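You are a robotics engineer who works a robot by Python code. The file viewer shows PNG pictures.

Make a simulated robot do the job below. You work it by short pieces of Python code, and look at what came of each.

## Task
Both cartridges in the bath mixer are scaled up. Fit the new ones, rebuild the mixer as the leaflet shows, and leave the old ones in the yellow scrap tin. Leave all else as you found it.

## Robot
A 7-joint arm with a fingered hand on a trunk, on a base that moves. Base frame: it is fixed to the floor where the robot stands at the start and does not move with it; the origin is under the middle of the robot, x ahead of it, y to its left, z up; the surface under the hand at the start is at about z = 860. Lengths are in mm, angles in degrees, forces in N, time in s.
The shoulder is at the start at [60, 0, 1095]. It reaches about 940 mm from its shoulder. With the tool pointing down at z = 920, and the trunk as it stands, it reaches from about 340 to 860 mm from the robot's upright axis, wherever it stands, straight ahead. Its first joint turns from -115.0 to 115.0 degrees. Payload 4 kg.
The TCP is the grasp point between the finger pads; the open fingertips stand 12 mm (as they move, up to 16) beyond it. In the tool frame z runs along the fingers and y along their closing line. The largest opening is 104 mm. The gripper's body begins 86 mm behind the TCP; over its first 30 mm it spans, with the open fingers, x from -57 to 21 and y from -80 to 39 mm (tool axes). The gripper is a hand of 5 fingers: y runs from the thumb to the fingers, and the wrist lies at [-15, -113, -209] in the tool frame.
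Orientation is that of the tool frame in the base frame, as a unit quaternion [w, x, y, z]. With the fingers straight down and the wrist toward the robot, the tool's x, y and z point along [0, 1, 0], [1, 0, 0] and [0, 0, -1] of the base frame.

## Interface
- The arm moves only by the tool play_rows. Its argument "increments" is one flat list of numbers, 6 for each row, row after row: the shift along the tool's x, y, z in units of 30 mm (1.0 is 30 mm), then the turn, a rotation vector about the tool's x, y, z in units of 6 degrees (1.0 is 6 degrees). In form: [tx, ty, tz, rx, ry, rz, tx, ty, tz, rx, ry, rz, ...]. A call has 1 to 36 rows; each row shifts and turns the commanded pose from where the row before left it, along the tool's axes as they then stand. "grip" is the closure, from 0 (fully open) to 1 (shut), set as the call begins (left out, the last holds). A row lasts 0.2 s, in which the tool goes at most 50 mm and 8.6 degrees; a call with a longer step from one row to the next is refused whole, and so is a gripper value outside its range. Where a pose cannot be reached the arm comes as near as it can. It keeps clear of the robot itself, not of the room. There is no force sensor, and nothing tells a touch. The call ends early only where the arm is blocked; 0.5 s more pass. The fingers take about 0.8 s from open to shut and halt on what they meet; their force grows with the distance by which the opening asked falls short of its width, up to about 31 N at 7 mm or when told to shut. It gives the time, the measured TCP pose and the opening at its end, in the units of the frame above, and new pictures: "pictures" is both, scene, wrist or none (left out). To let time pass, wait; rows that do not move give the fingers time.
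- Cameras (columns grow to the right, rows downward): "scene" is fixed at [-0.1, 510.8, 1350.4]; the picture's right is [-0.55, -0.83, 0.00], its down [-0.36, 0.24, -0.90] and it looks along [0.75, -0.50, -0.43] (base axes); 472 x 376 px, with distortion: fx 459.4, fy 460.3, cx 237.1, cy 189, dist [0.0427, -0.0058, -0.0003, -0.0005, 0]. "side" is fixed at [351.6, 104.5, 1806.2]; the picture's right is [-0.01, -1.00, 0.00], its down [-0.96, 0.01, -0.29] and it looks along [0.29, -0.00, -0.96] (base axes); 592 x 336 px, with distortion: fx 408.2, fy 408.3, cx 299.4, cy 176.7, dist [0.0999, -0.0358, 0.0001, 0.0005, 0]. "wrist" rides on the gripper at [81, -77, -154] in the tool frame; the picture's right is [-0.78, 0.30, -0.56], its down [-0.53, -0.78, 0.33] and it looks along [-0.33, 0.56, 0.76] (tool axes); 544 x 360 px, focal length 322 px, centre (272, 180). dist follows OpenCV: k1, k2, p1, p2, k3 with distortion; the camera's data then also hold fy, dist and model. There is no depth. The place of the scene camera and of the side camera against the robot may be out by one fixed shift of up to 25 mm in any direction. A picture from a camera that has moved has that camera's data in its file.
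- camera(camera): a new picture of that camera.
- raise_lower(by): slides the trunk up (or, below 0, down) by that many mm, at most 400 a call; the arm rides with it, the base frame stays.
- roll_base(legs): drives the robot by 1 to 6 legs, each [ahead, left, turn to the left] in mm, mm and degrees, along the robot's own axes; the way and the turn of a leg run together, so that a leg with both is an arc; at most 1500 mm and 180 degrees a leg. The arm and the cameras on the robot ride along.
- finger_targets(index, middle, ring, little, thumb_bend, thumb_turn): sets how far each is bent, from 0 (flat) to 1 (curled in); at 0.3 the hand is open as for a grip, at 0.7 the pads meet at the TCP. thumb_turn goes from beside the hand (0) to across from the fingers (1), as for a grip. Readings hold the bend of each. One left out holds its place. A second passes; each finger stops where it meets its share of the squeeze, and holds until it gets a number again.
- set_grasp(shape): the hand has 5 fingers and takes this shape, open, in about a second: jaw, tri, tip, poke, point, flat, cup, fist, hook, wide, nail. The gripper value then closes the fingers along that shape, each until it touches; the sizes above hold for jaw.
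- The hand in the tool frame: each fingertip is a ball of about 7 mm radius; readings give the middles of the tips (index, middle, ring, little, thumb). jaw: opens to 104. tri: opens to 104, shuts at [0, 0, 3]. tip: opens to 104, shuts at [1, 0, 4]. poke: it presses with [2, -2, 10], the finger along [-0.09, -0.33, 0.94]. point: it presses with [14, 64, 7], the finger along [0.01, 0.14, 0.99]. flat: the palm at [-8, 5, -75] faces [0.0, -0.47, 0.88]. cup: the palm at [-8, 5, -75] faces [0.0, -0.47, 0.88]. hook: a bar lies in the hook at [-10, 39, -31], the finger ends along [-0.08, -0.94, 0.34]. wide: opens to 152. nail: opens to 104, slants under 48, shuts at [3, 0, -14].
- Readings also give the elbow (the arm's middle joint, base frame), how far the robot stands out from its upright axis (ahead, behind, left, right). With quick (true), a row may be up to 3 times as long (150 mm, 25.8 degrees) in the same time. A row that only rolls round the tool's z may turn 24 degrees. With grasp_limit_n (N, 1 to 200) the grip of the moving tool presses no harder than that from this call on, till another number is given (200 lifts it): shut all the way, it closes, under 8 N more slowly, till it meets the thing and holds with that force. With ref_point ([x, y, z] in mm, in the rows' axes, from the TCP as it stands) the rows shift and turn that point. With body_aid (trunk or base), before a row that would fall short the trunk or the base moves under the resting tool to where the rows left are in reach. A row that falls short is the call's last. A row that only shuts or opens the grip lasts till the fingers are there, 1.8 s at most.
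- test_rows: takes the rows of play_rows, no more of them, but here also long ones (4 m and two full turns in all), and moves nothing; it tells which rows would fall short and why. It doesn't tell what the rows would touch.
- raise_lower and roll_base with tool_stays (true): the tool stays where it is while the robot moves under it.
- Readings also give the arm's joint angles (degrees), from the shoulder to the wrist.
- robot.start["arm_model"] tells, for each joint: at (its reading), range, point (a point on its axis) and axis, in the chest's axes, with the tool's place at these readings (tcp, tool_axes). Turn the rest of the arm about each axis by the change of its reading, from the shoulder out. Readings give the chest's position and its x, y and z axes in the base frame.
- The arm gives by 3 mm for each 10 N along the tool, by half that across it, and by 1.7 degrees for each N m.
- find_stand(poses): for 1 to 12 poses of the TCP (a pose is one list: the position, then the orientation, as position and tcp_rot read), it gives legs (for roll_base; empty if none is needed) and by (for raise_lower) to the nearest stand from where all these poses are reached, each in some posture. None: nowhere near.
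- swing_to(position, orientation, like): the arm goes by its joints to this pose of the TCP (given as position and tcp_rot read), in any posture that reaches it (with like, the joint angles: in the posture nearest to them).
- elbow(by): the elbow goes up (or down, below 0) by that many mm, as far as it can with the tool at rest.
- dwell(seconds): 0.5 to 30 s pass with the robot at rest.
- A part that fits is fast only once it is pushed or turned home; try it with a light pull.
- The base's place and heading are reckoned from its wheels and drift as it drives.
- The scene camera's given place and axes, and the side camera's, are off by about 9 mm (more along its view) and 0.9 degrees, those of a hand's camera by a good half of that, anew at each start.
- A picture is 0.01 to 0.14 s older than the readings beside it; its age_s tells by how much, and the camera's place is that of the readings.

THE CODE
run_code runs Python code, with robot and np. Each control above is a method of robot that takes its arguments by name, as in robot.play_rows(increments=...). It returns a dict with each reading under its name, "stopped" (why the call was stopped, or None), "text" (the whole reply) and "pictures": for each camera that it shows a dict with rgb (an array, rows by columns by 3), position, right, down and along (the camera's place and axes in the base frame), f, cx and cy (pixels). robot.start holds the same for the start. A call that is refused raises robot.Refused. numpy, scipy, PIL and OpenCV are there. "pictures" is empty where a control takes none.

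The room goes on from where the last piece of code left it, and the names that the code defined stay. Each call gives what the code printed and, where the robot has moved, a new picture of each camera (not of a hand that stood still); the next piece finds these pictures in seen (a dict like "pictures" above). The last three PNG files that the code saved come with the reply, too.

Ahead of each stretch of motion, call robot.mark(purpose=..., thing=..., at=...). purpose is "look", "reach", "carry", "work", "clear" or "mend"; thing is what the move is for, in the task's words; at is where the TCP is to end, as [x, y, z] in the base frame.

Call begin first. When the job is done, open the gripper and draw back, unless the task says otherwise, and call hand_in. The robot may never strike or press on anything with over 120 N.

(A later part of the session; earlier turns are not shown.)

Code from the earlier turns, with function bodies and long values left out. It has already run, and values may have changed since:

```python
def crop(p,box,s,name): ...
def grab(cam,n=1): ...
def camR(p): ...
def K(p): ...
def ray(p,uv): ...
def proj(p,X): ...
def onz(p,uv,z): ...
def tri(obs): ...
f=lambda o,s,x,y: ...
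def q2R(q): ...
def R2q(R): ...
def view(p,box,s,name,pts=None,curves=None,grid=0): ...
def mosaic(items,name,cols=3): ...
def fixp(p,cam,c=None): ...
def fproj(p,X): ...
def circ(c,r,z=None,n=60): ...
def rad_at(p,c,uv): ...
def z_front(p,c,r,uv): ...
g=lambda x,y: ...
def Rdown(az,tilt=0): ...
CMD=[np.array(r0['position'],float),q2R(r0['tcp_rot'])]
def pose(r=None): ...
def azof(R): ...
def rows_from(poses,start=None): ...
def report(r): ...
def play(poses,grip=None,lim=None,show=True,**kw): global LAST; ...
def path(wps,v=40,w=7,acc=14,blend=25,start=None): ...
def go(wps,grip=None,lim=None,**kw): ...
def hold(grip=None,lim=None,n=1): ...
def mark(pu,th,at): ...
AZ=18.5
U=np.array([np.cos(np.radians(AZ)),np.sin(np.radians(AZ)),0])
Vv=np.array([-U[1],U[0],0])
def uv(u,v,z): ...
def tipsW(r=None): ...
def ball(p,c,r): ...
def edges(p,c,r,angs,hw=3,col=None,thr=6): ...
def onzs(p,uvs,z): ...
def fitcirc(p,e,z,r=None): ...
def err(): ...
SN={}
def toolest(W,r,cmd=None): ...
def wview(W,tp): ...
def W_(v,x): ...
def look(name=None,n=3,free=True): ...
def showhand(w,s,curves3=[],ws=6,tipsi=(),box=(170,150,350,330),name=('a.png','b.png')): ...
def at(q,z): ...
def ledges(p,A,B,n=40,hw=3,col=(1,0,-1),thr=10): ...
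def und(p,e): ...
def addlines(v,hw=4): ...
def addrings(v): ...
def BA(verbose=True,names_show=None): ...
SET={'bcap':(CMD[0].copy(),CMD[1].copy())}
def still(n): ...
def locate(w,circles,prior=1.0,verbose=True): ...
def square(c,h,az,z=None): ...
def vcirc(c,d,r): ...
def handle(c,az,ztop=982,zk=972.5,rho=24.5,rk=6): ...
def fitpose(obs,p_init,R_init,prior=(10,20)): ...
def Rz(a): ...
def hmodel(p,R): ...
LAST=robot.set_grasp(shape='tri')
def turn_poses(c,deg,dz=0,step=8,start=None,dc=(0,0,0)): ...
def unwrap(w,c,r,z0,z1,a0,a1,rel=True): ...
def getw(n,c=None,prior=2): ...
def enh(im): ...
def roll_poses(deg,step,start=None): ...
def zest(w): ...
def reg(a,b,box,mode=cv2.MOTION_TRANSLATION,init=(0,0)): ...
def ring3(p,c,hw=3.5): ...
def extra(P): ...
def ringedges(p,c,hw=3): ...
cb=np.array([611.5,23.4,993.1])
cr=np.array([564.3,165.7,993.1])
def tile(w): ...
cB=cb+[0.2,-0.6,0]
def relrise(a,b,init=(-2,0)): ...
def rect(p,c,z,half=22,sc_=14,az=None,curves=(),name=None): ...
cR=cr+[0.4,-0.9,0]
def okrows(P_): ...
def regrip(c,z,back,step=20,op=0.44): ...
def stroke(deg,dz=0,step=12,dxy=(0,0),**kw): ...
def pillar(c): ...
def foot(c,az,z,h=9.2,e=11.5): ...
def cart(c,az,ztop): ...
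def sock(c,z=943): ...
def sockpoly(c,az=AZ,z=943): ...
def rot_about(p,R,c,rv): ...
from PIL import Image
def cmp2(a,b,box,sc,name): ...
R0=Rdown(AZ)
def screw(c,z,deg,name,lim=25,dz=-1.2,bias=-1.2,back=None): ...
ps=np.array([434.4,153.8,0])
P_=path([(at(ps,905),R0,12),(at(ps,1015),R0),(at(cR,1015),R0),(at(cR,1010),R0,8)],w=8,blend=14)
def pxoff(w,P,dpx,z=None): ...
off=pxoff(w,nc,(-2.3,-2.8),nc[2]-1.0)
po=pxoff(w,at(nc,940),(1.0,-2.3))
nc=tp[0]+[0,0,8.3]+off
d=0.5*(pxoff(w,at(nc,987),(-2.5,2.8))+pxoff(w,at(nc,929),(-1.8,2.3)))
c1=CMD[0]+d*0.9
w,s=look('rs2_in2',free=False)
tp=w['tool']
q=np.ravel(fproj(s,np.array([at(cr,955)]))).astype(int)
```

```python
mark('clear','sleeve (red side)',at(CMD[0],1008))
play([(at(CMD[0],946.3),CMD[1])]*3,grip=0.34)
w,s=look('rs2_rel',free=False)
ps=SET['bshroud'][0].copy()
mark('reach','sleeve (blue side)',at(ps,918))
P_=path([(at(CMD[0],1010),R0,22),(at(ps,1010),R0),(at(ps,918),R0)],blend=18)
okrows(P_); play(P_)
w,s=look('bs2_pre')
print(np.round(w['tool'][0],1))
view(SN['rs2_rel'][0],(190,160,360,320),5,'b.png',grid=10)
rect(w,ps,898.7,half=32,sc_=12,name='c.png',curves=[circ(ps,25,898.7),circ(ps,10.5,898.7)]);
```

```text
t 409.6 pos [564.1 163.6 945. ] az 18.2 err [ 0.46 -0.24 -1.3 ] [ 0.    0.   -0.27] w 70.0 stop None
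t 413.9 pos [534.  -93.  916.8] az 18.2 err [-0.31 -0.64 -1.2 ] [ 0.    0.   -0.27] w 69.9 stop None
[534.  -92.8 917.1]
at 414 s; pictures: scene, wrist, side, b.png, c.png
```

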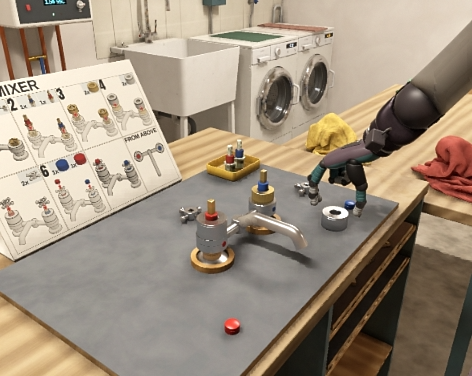

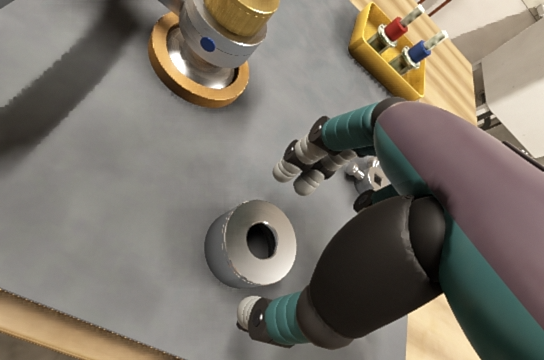

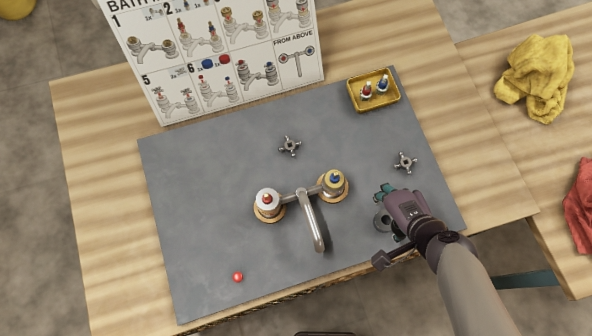

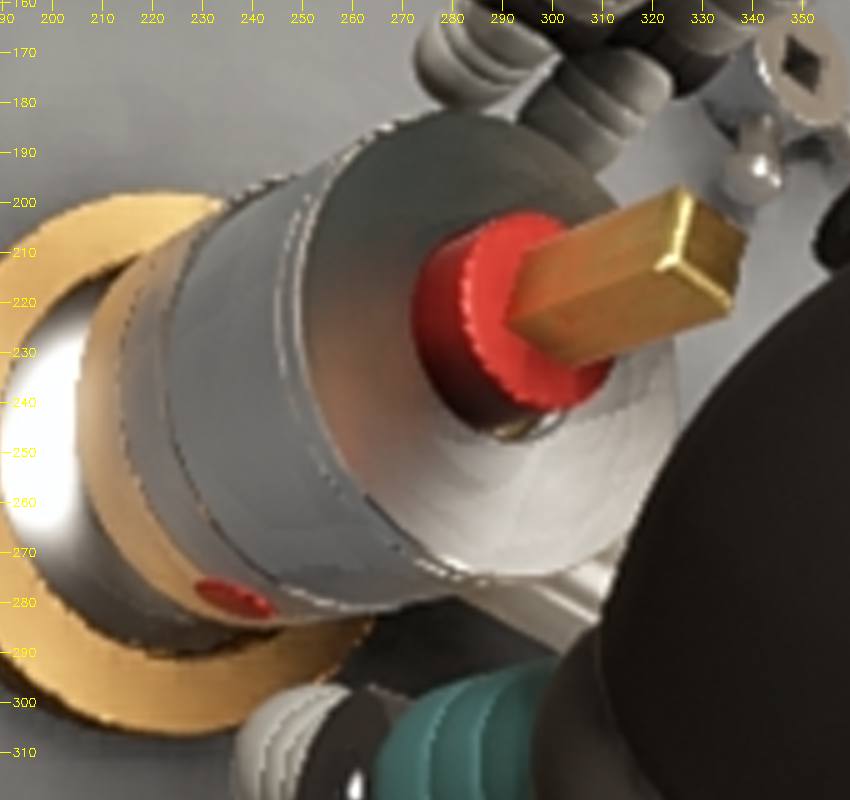

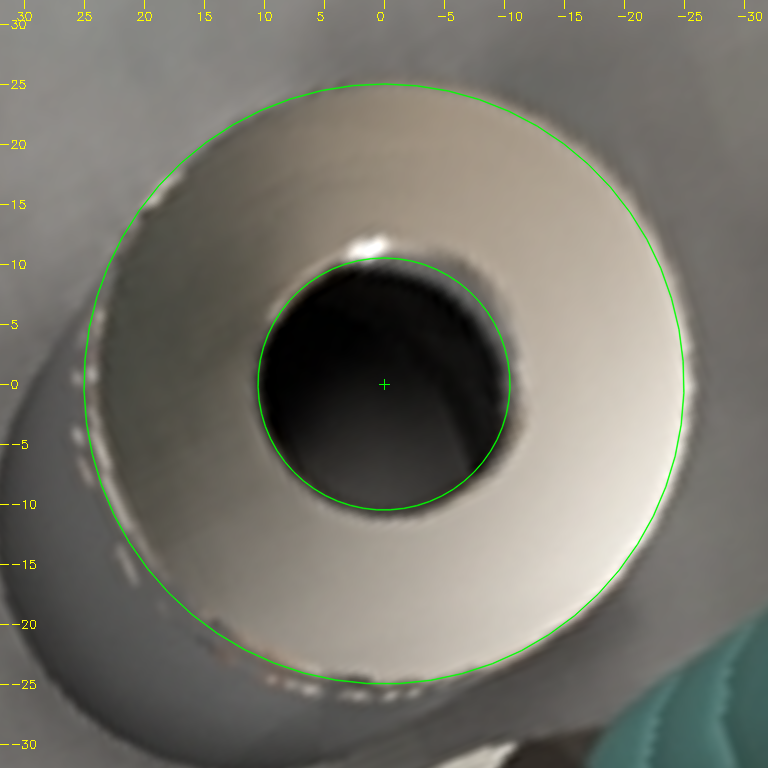

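```python
ps=ps+0.5*U-0.3*Vv
mark('reach','sleeve (blue side)',at(ps,890))
go([(at(ps,890),R0,14)])
hold(grip=1,lim=15)
w,s=look('bs2_grip',free=False)
print(LAST['width'],LAST['fingertips'])
assert 37<LAST['width']<45
mark('carry','sleeve (blue side)',at(cB,1010))
P_=path([(at(ps,905),R0,12),(at(ps,1015),R0),(at(cB,1015),R0),(at(cB,1010),R0,8)],w=8,blend=14)
okrows(P_); play(P_)
w,s=look('bs2_hover')
tp=w['tool'];print(np.round(tp[0],1),azof(tp[1]))
nc=tp[0]+[0,0,9.3]
showhand(w,s,[circ(nc,25,nc[2]),circ(nc,10.8,nc[2]),circ(nc,25,nc[2]-27),circ(nc,9.8,963.5),circ(nc,25.5,928.5),circ(nc,20.8,949.5)],box=(170,150,350,330),ws=6)
```

```text
t 415.0 pos [533.1 -91.3 888.8] az 18.2 err [-1.78  1.19 -1.2 ] [ 0.    0.   -0.27] w 69.9 stop None
t 416.9 pos [533.5 -91.3 888.6] az 18.2 err [-1.38  1.19 -1.4 ] [ 0.    0.   -0.27] w 42.4 stop None
42.4 [[9.6, 26.0, 4.4], [-9.3, 25.0, 3.6], [-24.9, -6.6, -56.0], [-36.4, -8.2, -63.1], [-0.1, -31.8, 2.9]]
t 419.5 pos [ 611.2   22.4 1009.6] az 18.2 err [-0.5 -0.4 -0.4] [ 0.    0.   -0.27] w 39.6 stop None
[ 611.4   22.3 1009.9] 18.293701667406435
at 420 s; pictures: scene, wrist, side, a.png, b.png
```

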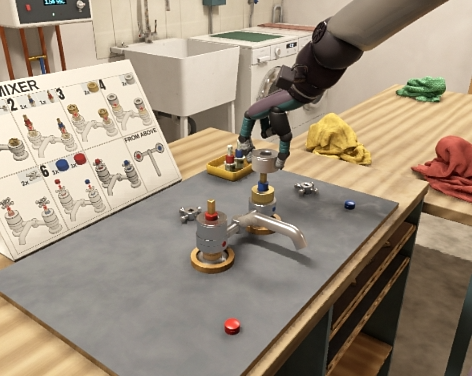

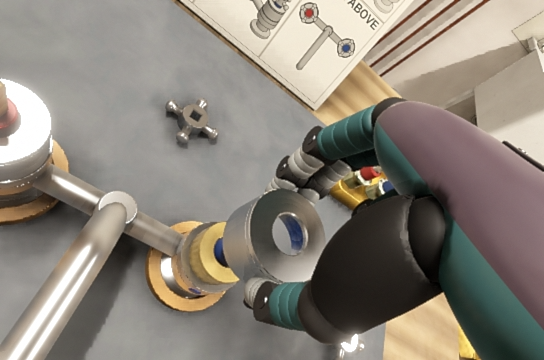

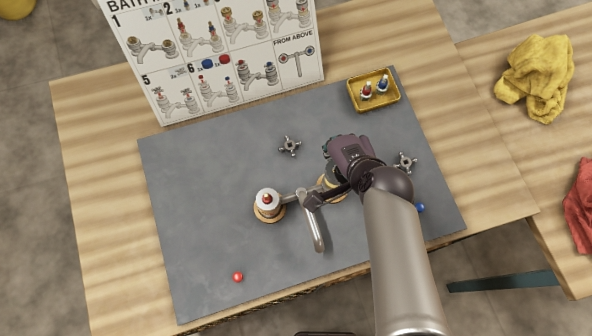

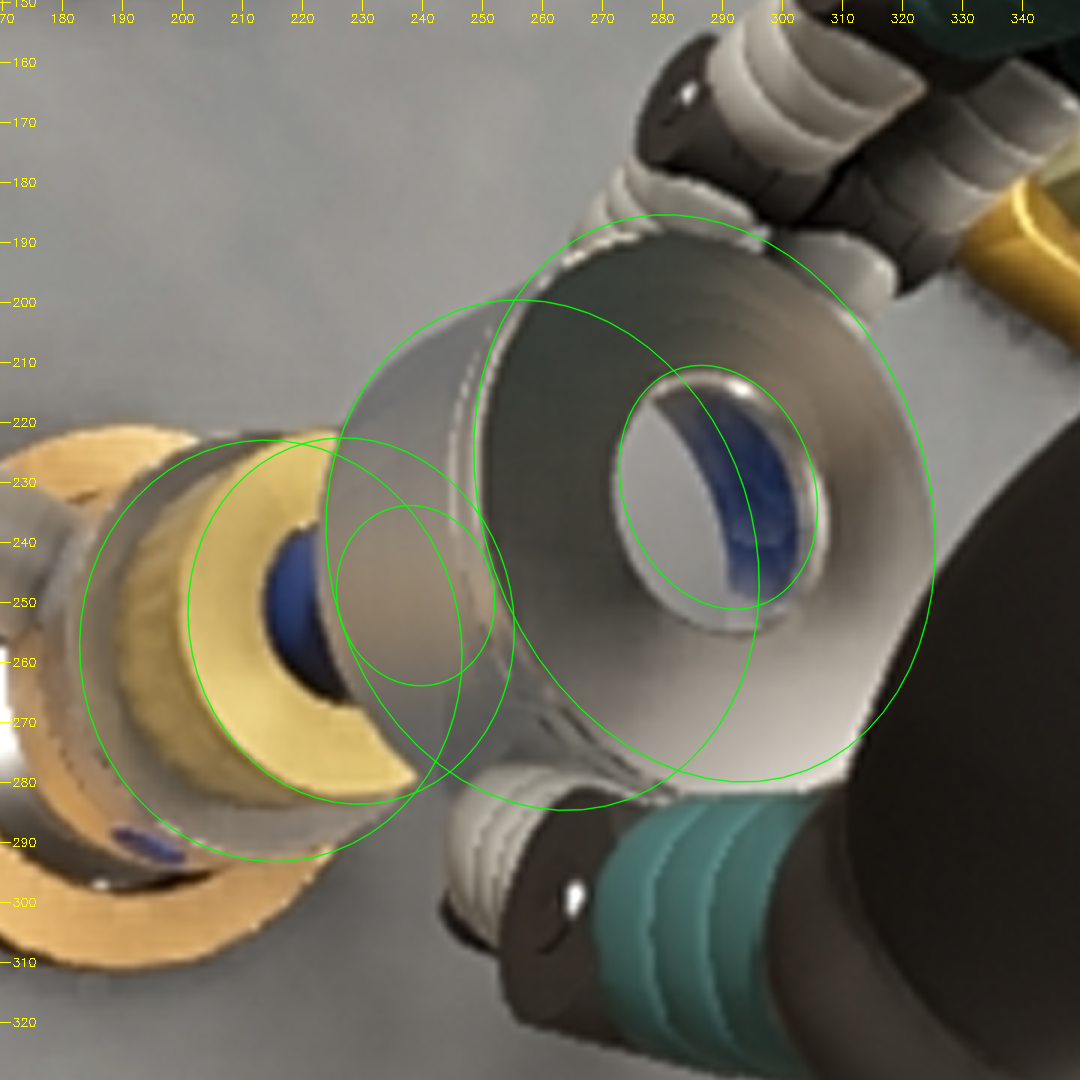

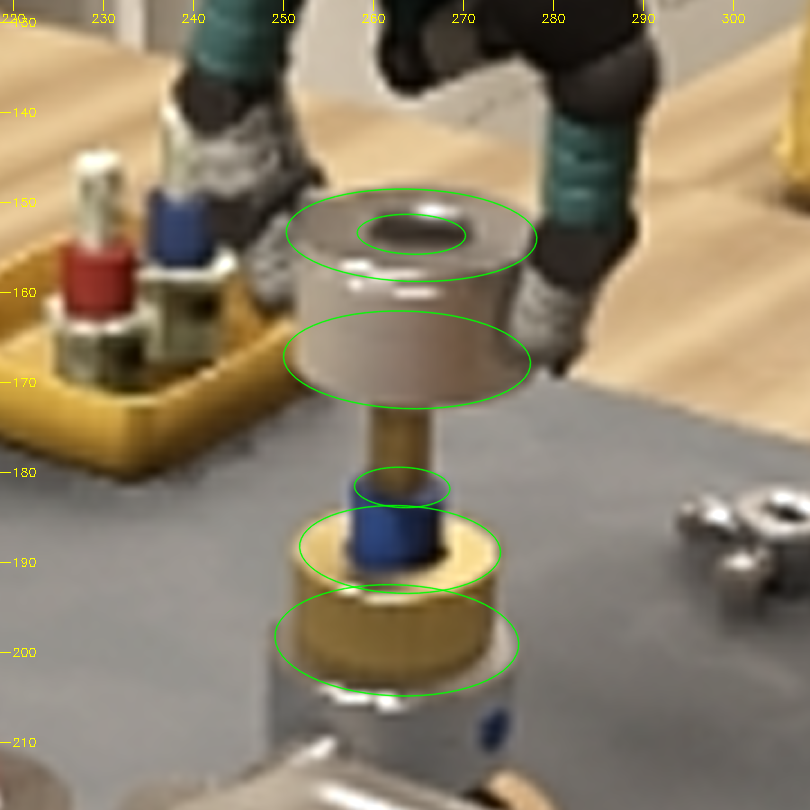

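```python
off=pxoff(w,nc,(0.3,2.7),nc[2]+0.7); po=pxoff(w,at(nc,945),(-1.5,-0.7)); d=po-off; print(off,po,d)
assert np.linalg.norm(d)<4
c1=CMD[0]+d*0.85
mark('carry','sleeve (blue side)',at(c1,970))
go([(at(c1,1003),None,6),(at(c1,970),None,9)],blend=3)
w,s=look('bs2_in1')
tp=w['tool'];print(np.round(tp[0],1))
nc=tp[0]+[0,0,10.0]+off
showhand(w,s,[circ(nc,25,nc[2]),circ(nc,10.8,nc[2]),circ(nc,25,nc[2]-27),square(nc,4.5,AZ,987),circ(nc,25.5,928.5),circ(nc,20.8,929)],box=(180,170,340,310),ws=7)
```

```text
[-1.52 -0.74  0.  ] [-0.46  1.15  0.  ] [1.06 1.89 0.  ]
t 421.0 pos [611.4  23.7 969.7] az 18.2 err [-1.2 -0.7 -0.3] [ 0.    0.   -0.27] w 39.7 stop None
[611.8  24.  969.7]
at 421 s; pictures: scene, wrist, side, a.png, b.png
```

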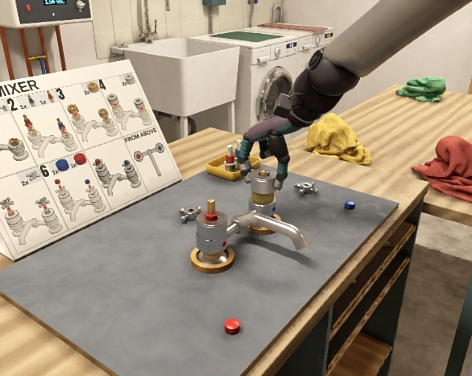

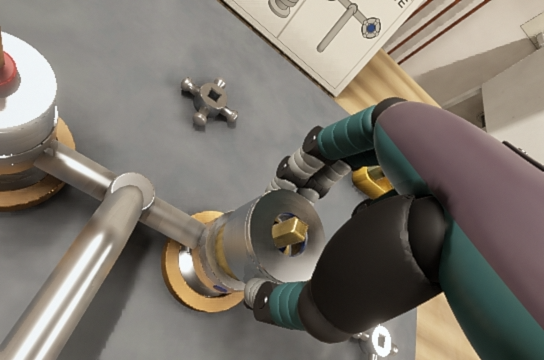

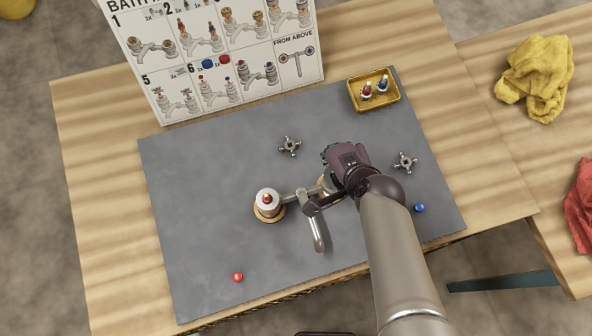

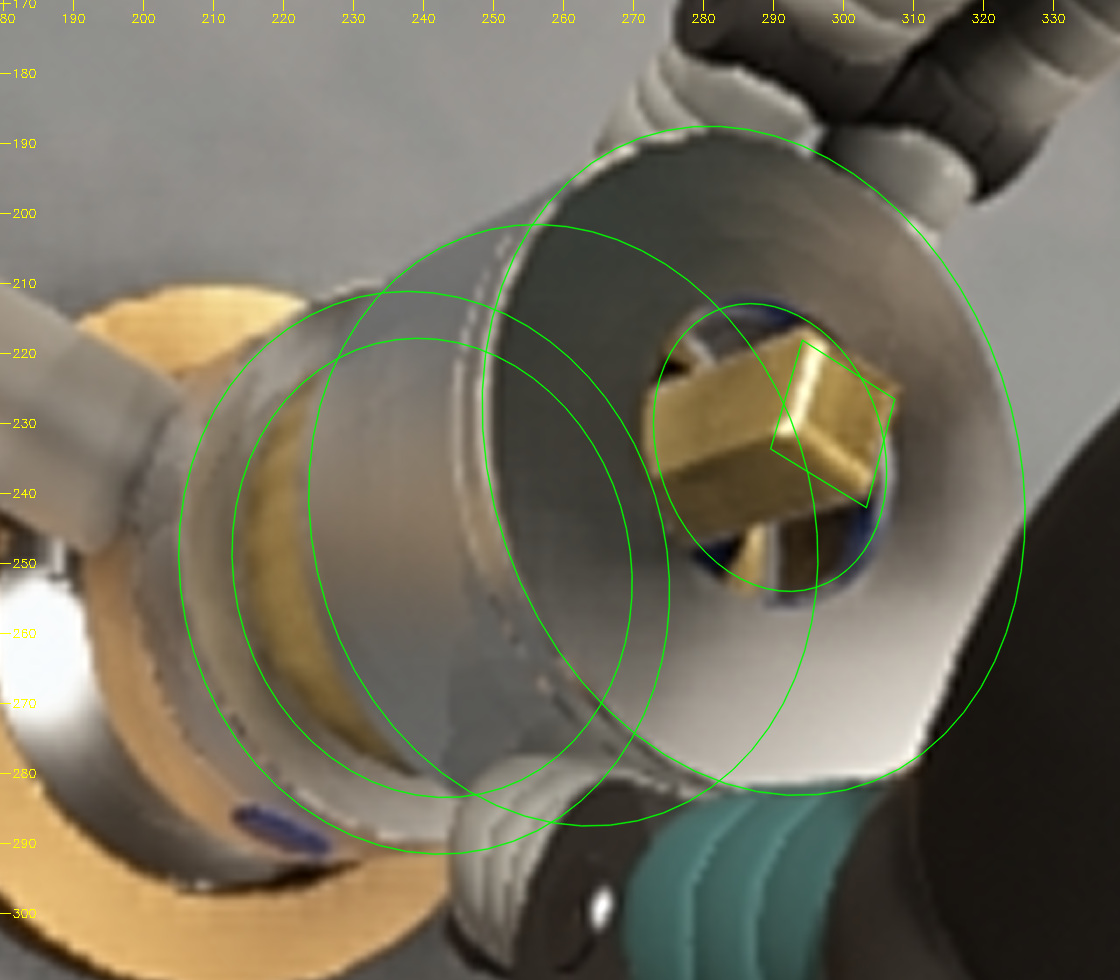

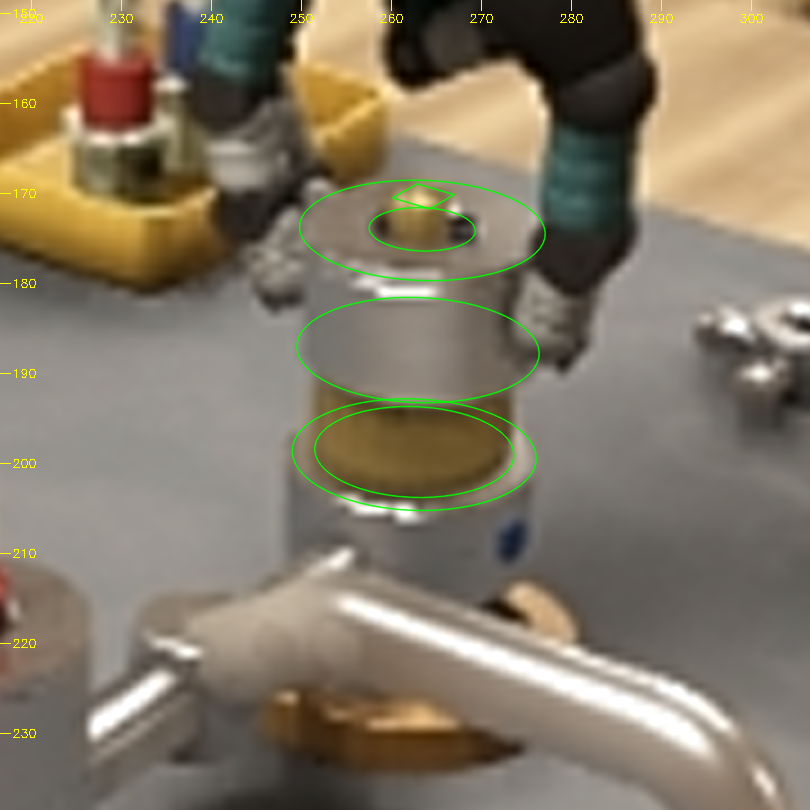

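```python
d=0.5*(pxoff(w,at(nc,987),(0.6,-2.0))+pxoff(w,at(nc,929),(0.3,-1.3))); print(d)
c1=CMD[0]+d
mark('carry','sleeve (blue side)',at(c1,945))
go([(at(c1,968.5),None,2),(at(c1,950),None,4),(at(c1,943.0),None,2.5)],blend=1)
w,s=look('bs2_in2',free=False)
tp=w['tool'];print(np.round(tp[0],1))
cmp2(SN['bs_grip'][0],w,(190,160,360,320),4,'a.png')
q=np.ravel(fproj(s,np.array([at(cb,955)]))).astype(int)
cmp2(SN['bs_grip'][1],s,(q[0]-30,q[1]-30,q[0]+30,q[1]+35),10,'b.png')
for k in ['rh_pre','rh_grip','rh_up','rh_down','rh_rel','bh_pre','bh_grip','bh_up','bh_down','bh_rel']:
    print(k,np.round(SN[k][0]['cmd'][0],1),round(azof(SN[k][0]['cmd'][1]),1),np.round(SN[k][0]['tool'][0],1),SN[k][0]['r']['width'],SN[k][0]['r']['shape'])
Image.fromarray(np.vstack([np.hstack([view(SN[k][0],(200,160,360,320),3.5,None,grid=10) for k in ks]) for ks in (('bh_grip','bh_up'),('bh_down','bh_rel'))])).save('c.png')
```

```text
[0.96 0.37 0.  ]
t 423.1 pos [614.5  24.8 944.6] az 18.2 err [0.94 0.03 1.6 ] [ 0.09 -0.07 -0.27] w 39.5 stop None
[613.7  24.7 945.3]
rh_pre [567.1 163.8 976.5] -26.5 [566.2 164.1 976.6] 50.2 tri
rh_grip [566.8 163.4 976.1] -26.5 [564.1 164.7 975.9] 26.6 tri
rh_up [ 566.8  163.4 1014.1] -26.5 [ 566.3  162.9 1013.8] 23.4 tri
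rh_down [709.6 124.5 884.7] -26.5 [708.9 124.1 884.2] 23.1 tri
rh_rel [709.6 124.5 884.7] -26.5 [708.8 124.5 884.4] 50.9 tri
bh_pre [611.5  22.5 975.5] -26.5 [610.9  22.  974.7] 40.8 tip
bh_grip [611.5  22.5 978. ] -26.5 [609.1  21.8 977. ] 21.2 tip
bh_up [ 611.5   22.5 1016. ] -26.5 [ 611.2   21.9 1015.6] 19.9 tip
bh_down [ 668.8 -147.5  884.8] -26.5 [ 668.4 -148.2  884.8] 19.9 tip
bh_rel [ 668.8 -147.5  884.8] -26.5 [ 668.3 -147.3  884.3] 45.7 tip
at 423 s; pictures: scene, wrist, side, a.png, b.png, c.png
```

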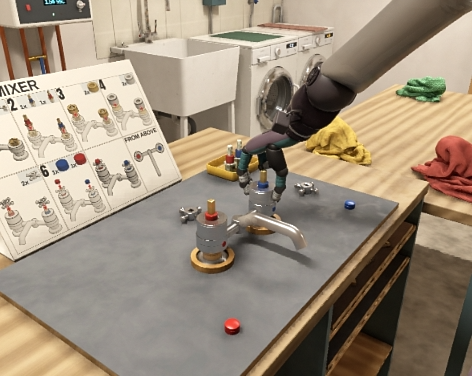

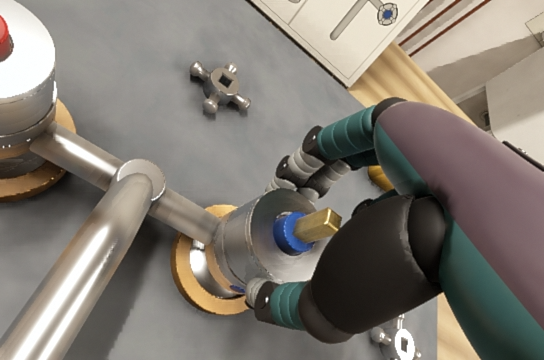

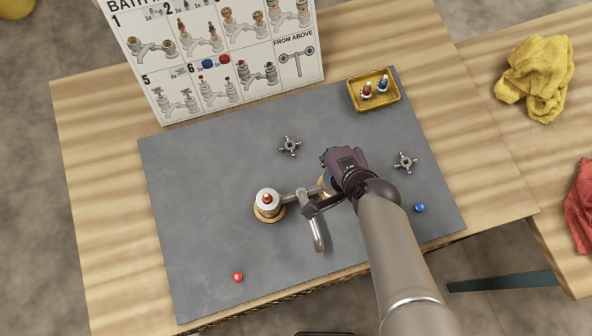

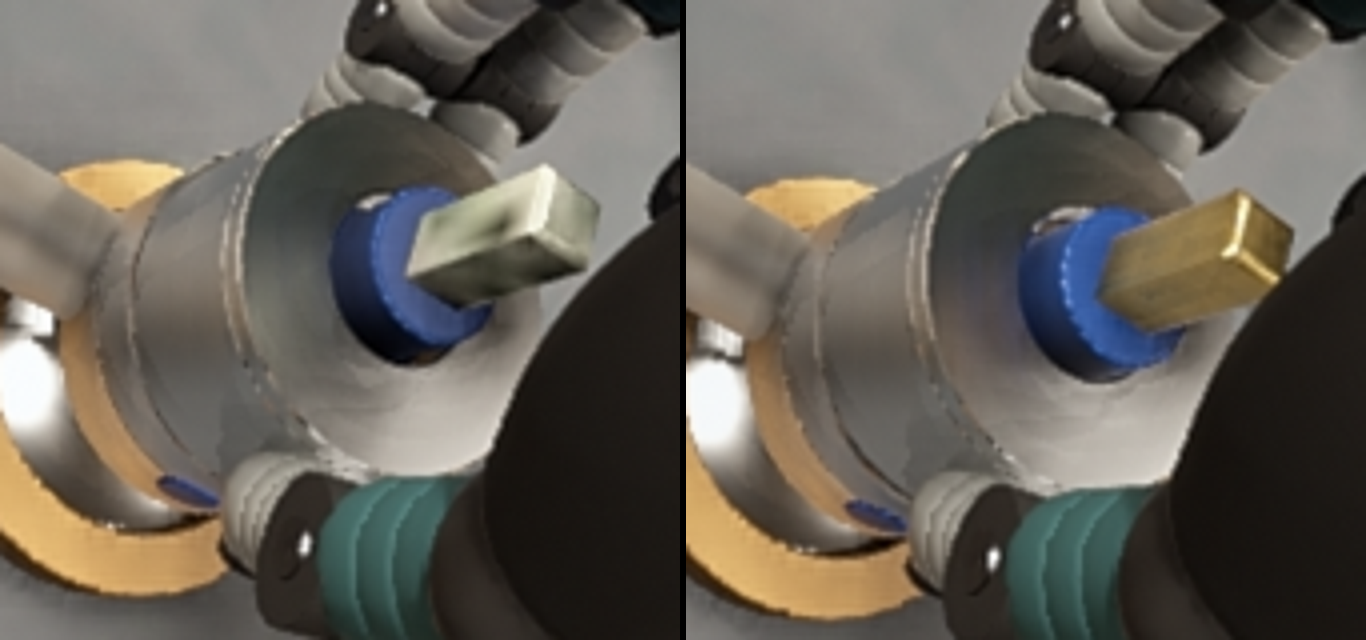

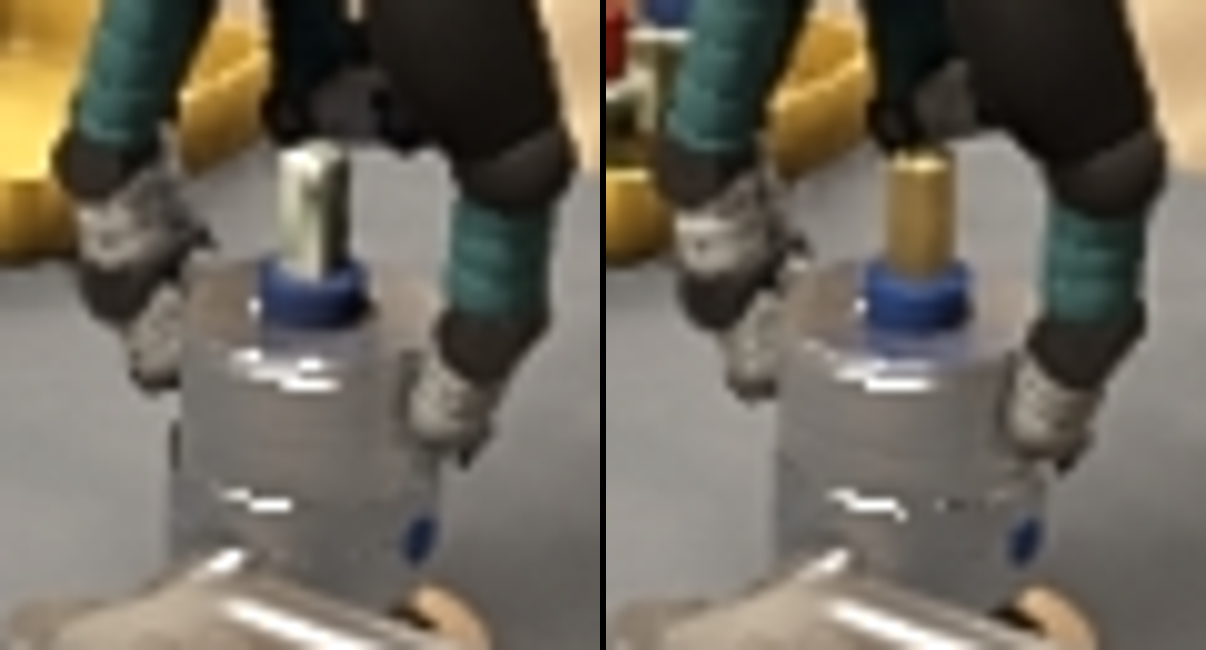

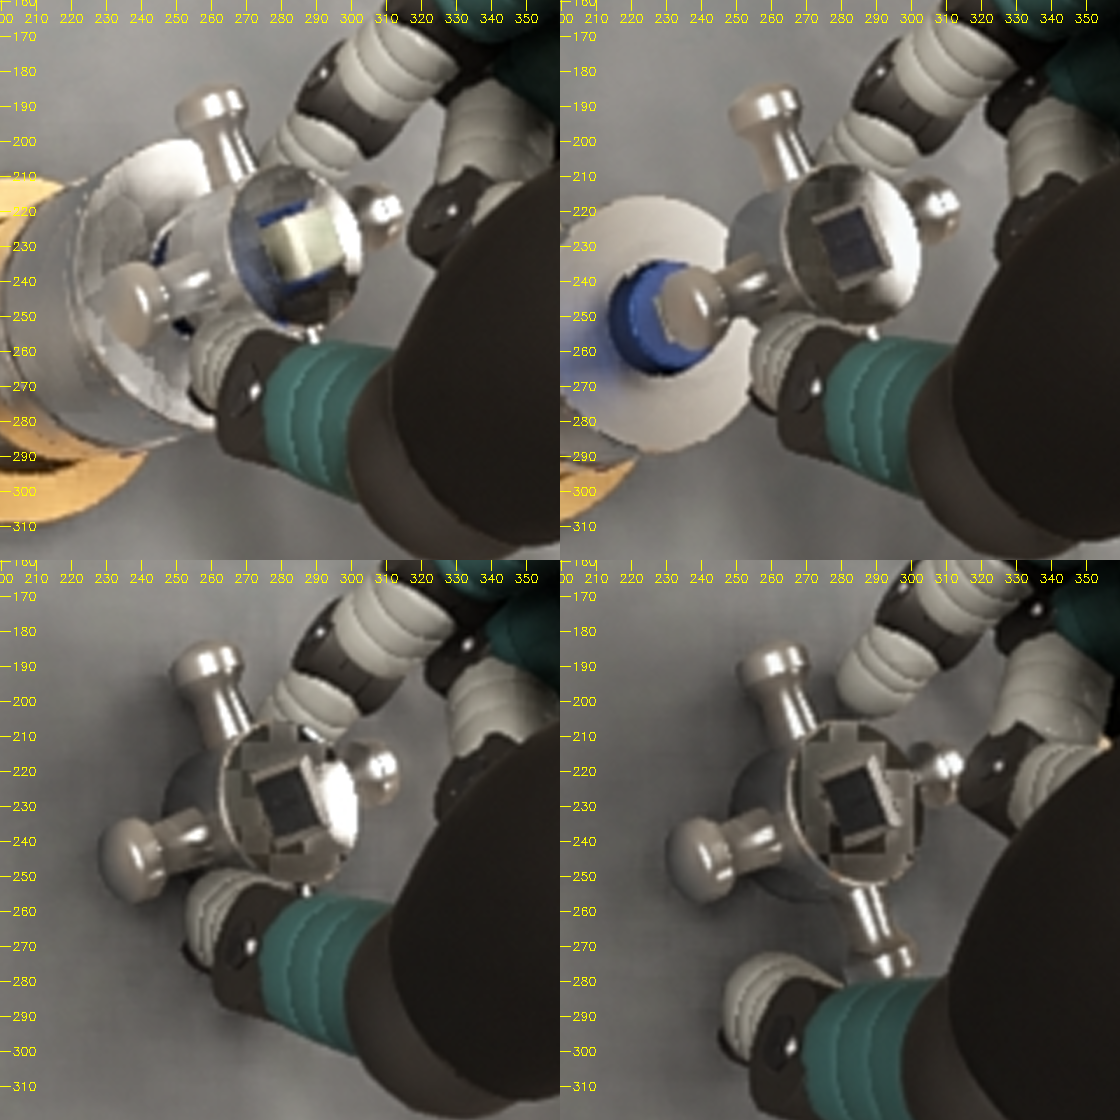

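```python
mark('clear','sleeve (blue side)',at(CMD[0],1008))
play([(at(CMD[0],945.5)-[0.8,0.3,0],CMD[1])]*3,grip=0.34)
w,s=look('bs2_rel',free=False)
ph=SET['bhandle'][0].copy(); RH=Rdown(-26.5)
mark('reach','handle (blue side)',at(ph,903))
P_=path([(at(CMD[0],1008),R0,22),(at(ph,1000),RH),(at(ph,945),RH)],blend=22)
okrows(P_); play(P_)
LAST=robot.set_grasp(shape='tip')
go([(at(ph,903),RH,14)],grip=0.58)
w,s=look('bh2_pre')
print(np.round(w['tool'][0],1))
view(SN['bs2_rel'][0],(190,160,360,320),5,'b.png',grid=10)
rect(w,ph,889.7,half=34,sc_=14,name='c.png',curves=[circ(ph,12.7,889.7),square(ph,5.4,AZ,889.7)]);
view(w,(200,160,360,320),6,'a.png',curves=[fproj(w,c) for c in handle(ph,AZ,889.7,880.7,25)],grid=10);
```

```text
t 424.5 pos [613.1  24.4 943.5] az 18.2 err [ 0.34 -0.07 -2.  ] [ 0.    0.   -0.27] w 70.3 stop None
t 427.7 pos [ 666.5 -147.4  944.4] az -26.7 err [-2.27  0.15 -0.6 ] [ 0.16 -0.04 -0.16] w 70.0 stop None
t 430.0 pos [ 666.4 -147.3  901.3] az -26.7 err [-2.37  0.25 -1.7 ] [ 0.16 -0.04 -0.16] w 43.8 stop None
[ 666.9 -147.5  901.9]
at 430 s; pictures: scene, wrist, side, b.png, c.png, a.png
```

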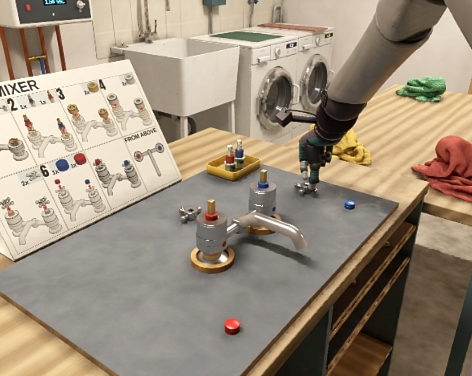

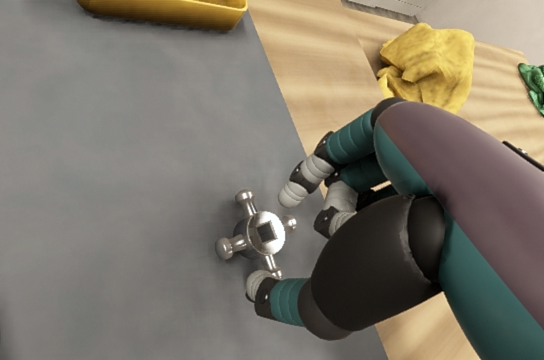

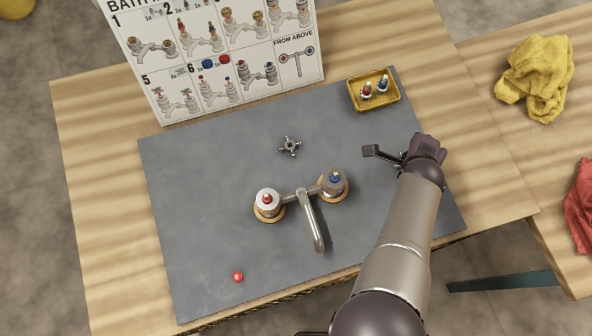

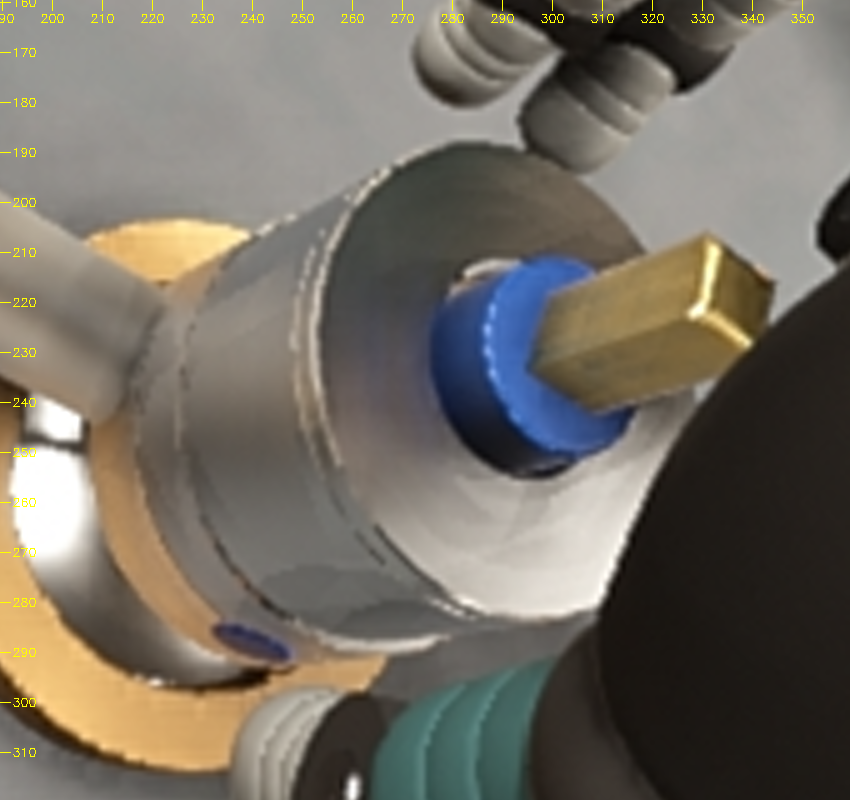

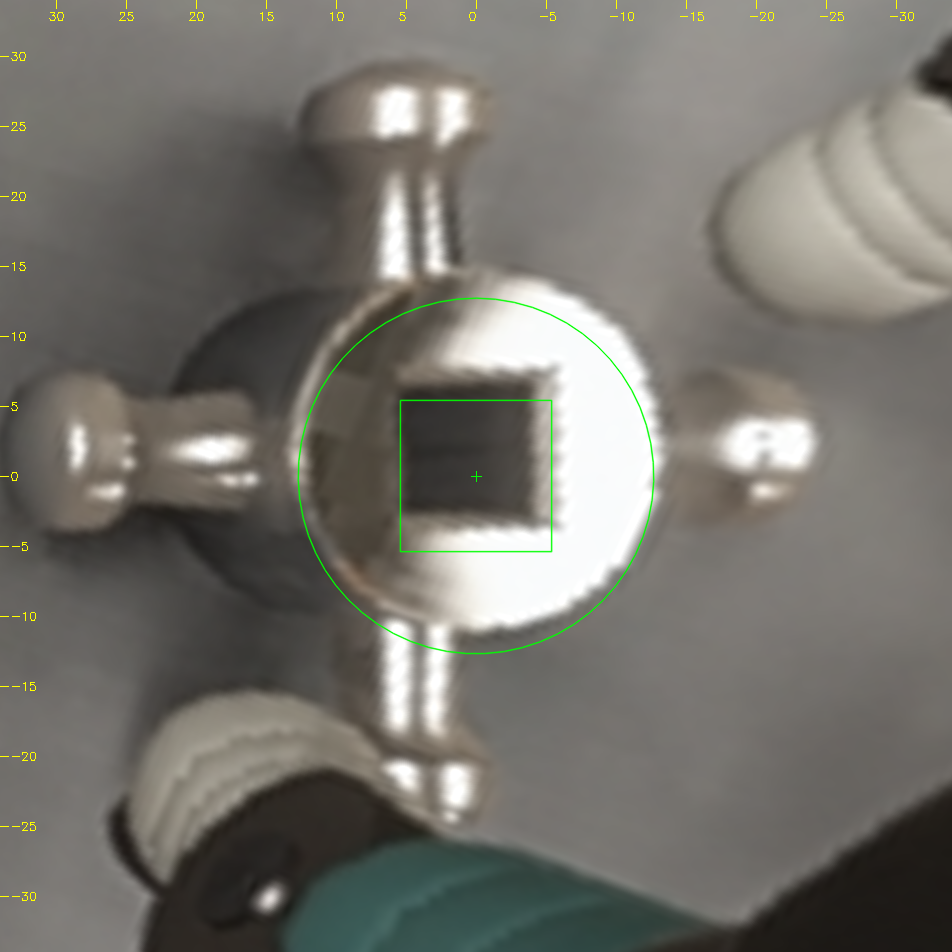

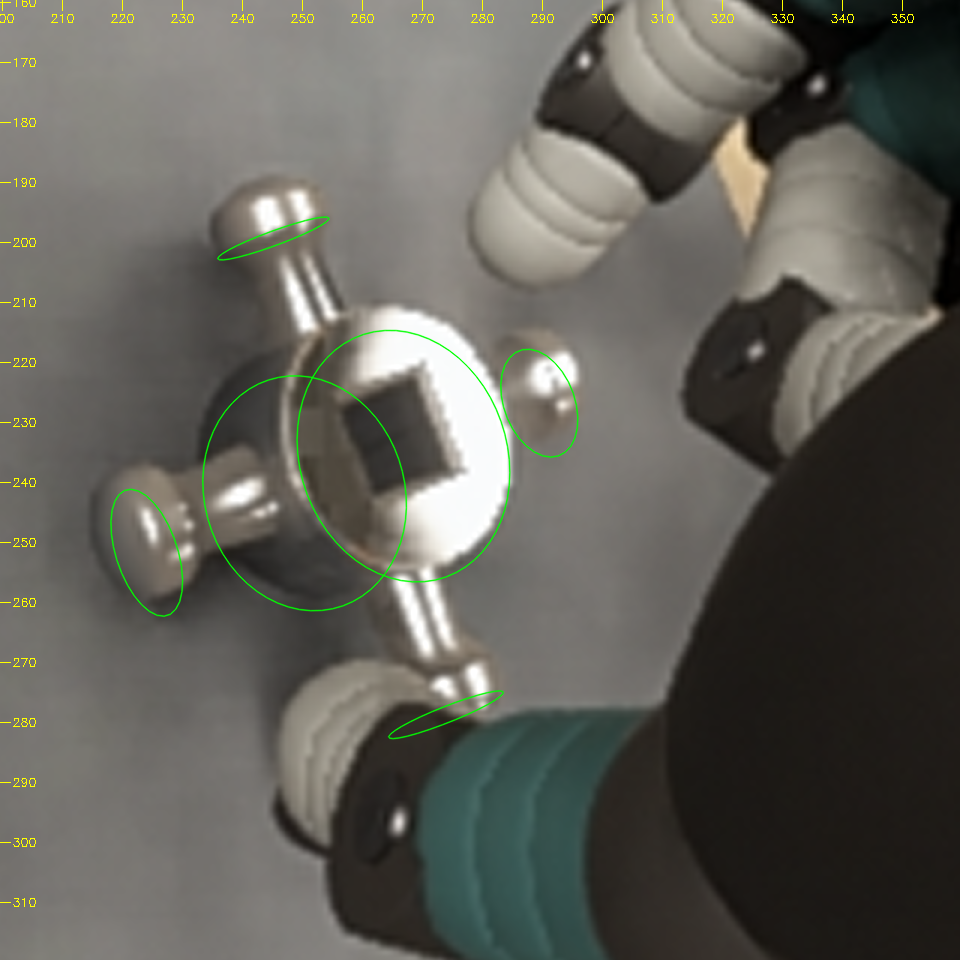

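```python
ph=ph+[1.5,-0.1,0]
mark('reach','handle (blue side)',at(ph,885))
go([(at(ph,885.8),RH,9)])
hold(grip=1,lim=12)
w,s=look('bh2_grip',free=False)
print(LAST['width'],LAST['fingertips'],np.round(w['tool'][0],1))
cmp2(SN['bh_down'][0],w,(200,160,360,320),4,'c.png')
assert 17<LAST['width']<27
```

```text
t 431.1 pos [ 668.8 -147.7  884.5] az -26.7 err [-1.47 -0.05 -1.3 ] [ 0.16 -0.04 -0.16] w 43.0 stop None
t 433.1 pos [ 668.6 -147.6  884.1] az -26.7 err [-1.67  0.05 -1.7 ] [ 0.16 -0.04 -0.16] w 23.8 stop None
23.8 [[0.4, 19.1, 3.2], [-8.0, -3.4, -53.7], [-24.6, -6.1, -61.1], [-36.4, -8.0, -67.6], [0.5, -15.6, 1.5]] [ 667.8 -147.6  883.6]
at 433 s; pictures: scene, wrist, side, c.png
```

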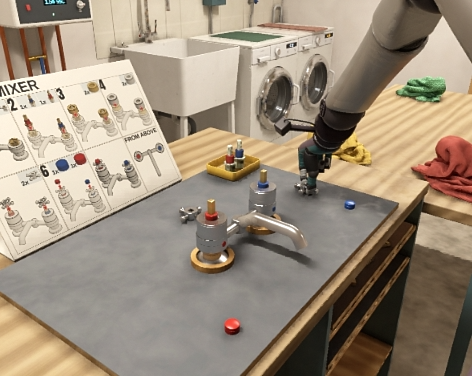

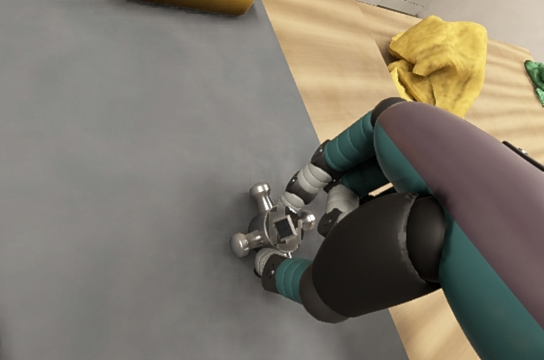

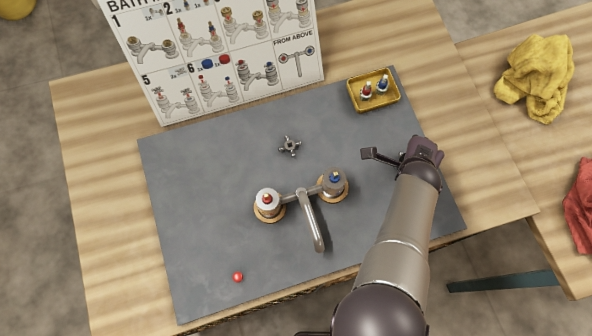

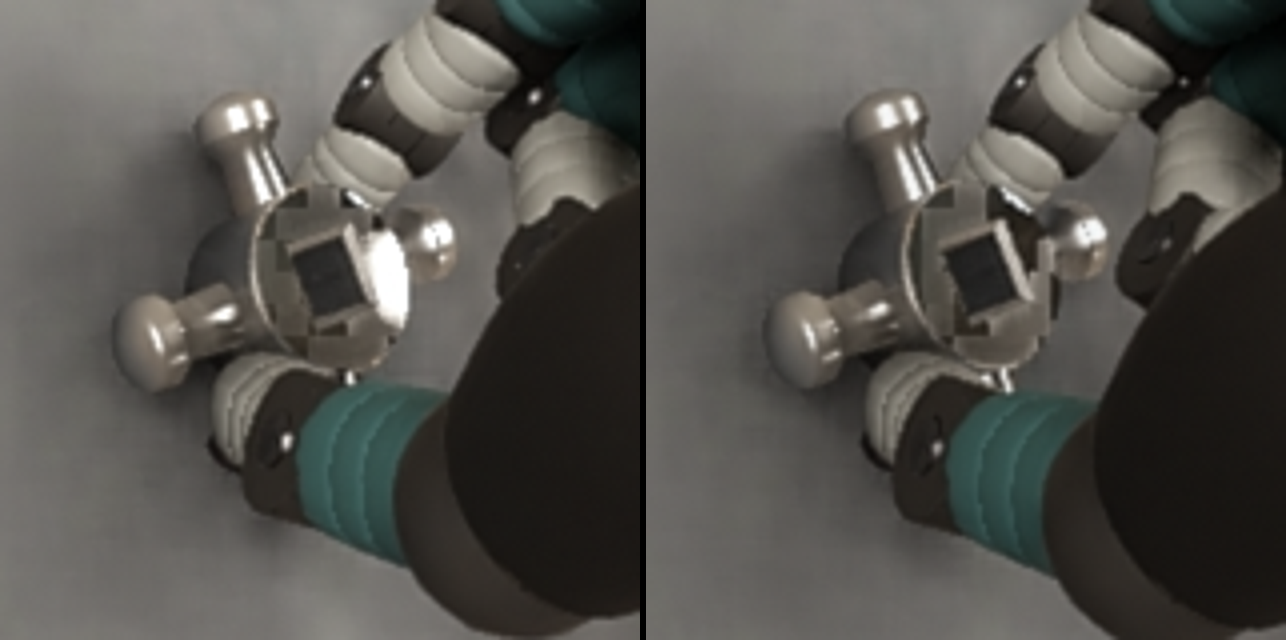

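```python
c1=np.array([610.6,22.6,0])
mark('carry','handle (blue side)',at(c1,1005))
P_=path([(at(ph,900),RH,10),(at(ph,1014),RH),(at(c1,1014),RH),(at(c1,1005),RH,6)],w=8,blend=14)
okrows(P_); play(P_)
w,s=look('bh2_hover')
tp=w['tool'];print(np.round(tp[0],1),azof(tp[1]))
hc=tp[0]+[2.2,0.6,5.6]
showhand(w,s,handle(hc,AZ,hc[2],hc[2]-9,25)+[square(hc,5.4,AZ,hc[2]),circ(hc,9.8,963.5),circ(hc,25,955),square(hc,4.5,AZ,987)],box=(190,170,340,310),ws=7)
```

```text
t 437.1 pos [ 609.1   20.6 1003.3] az -26.7 err [-1.5 -2.  -1.7] [ 0.1   0.06 -0.16] w 23.6 stop None
[ 609.2   21.3 1003.9] -26.648039175719617
at 437 s; pictures: scene, wrist, side, a.png, b.png
```

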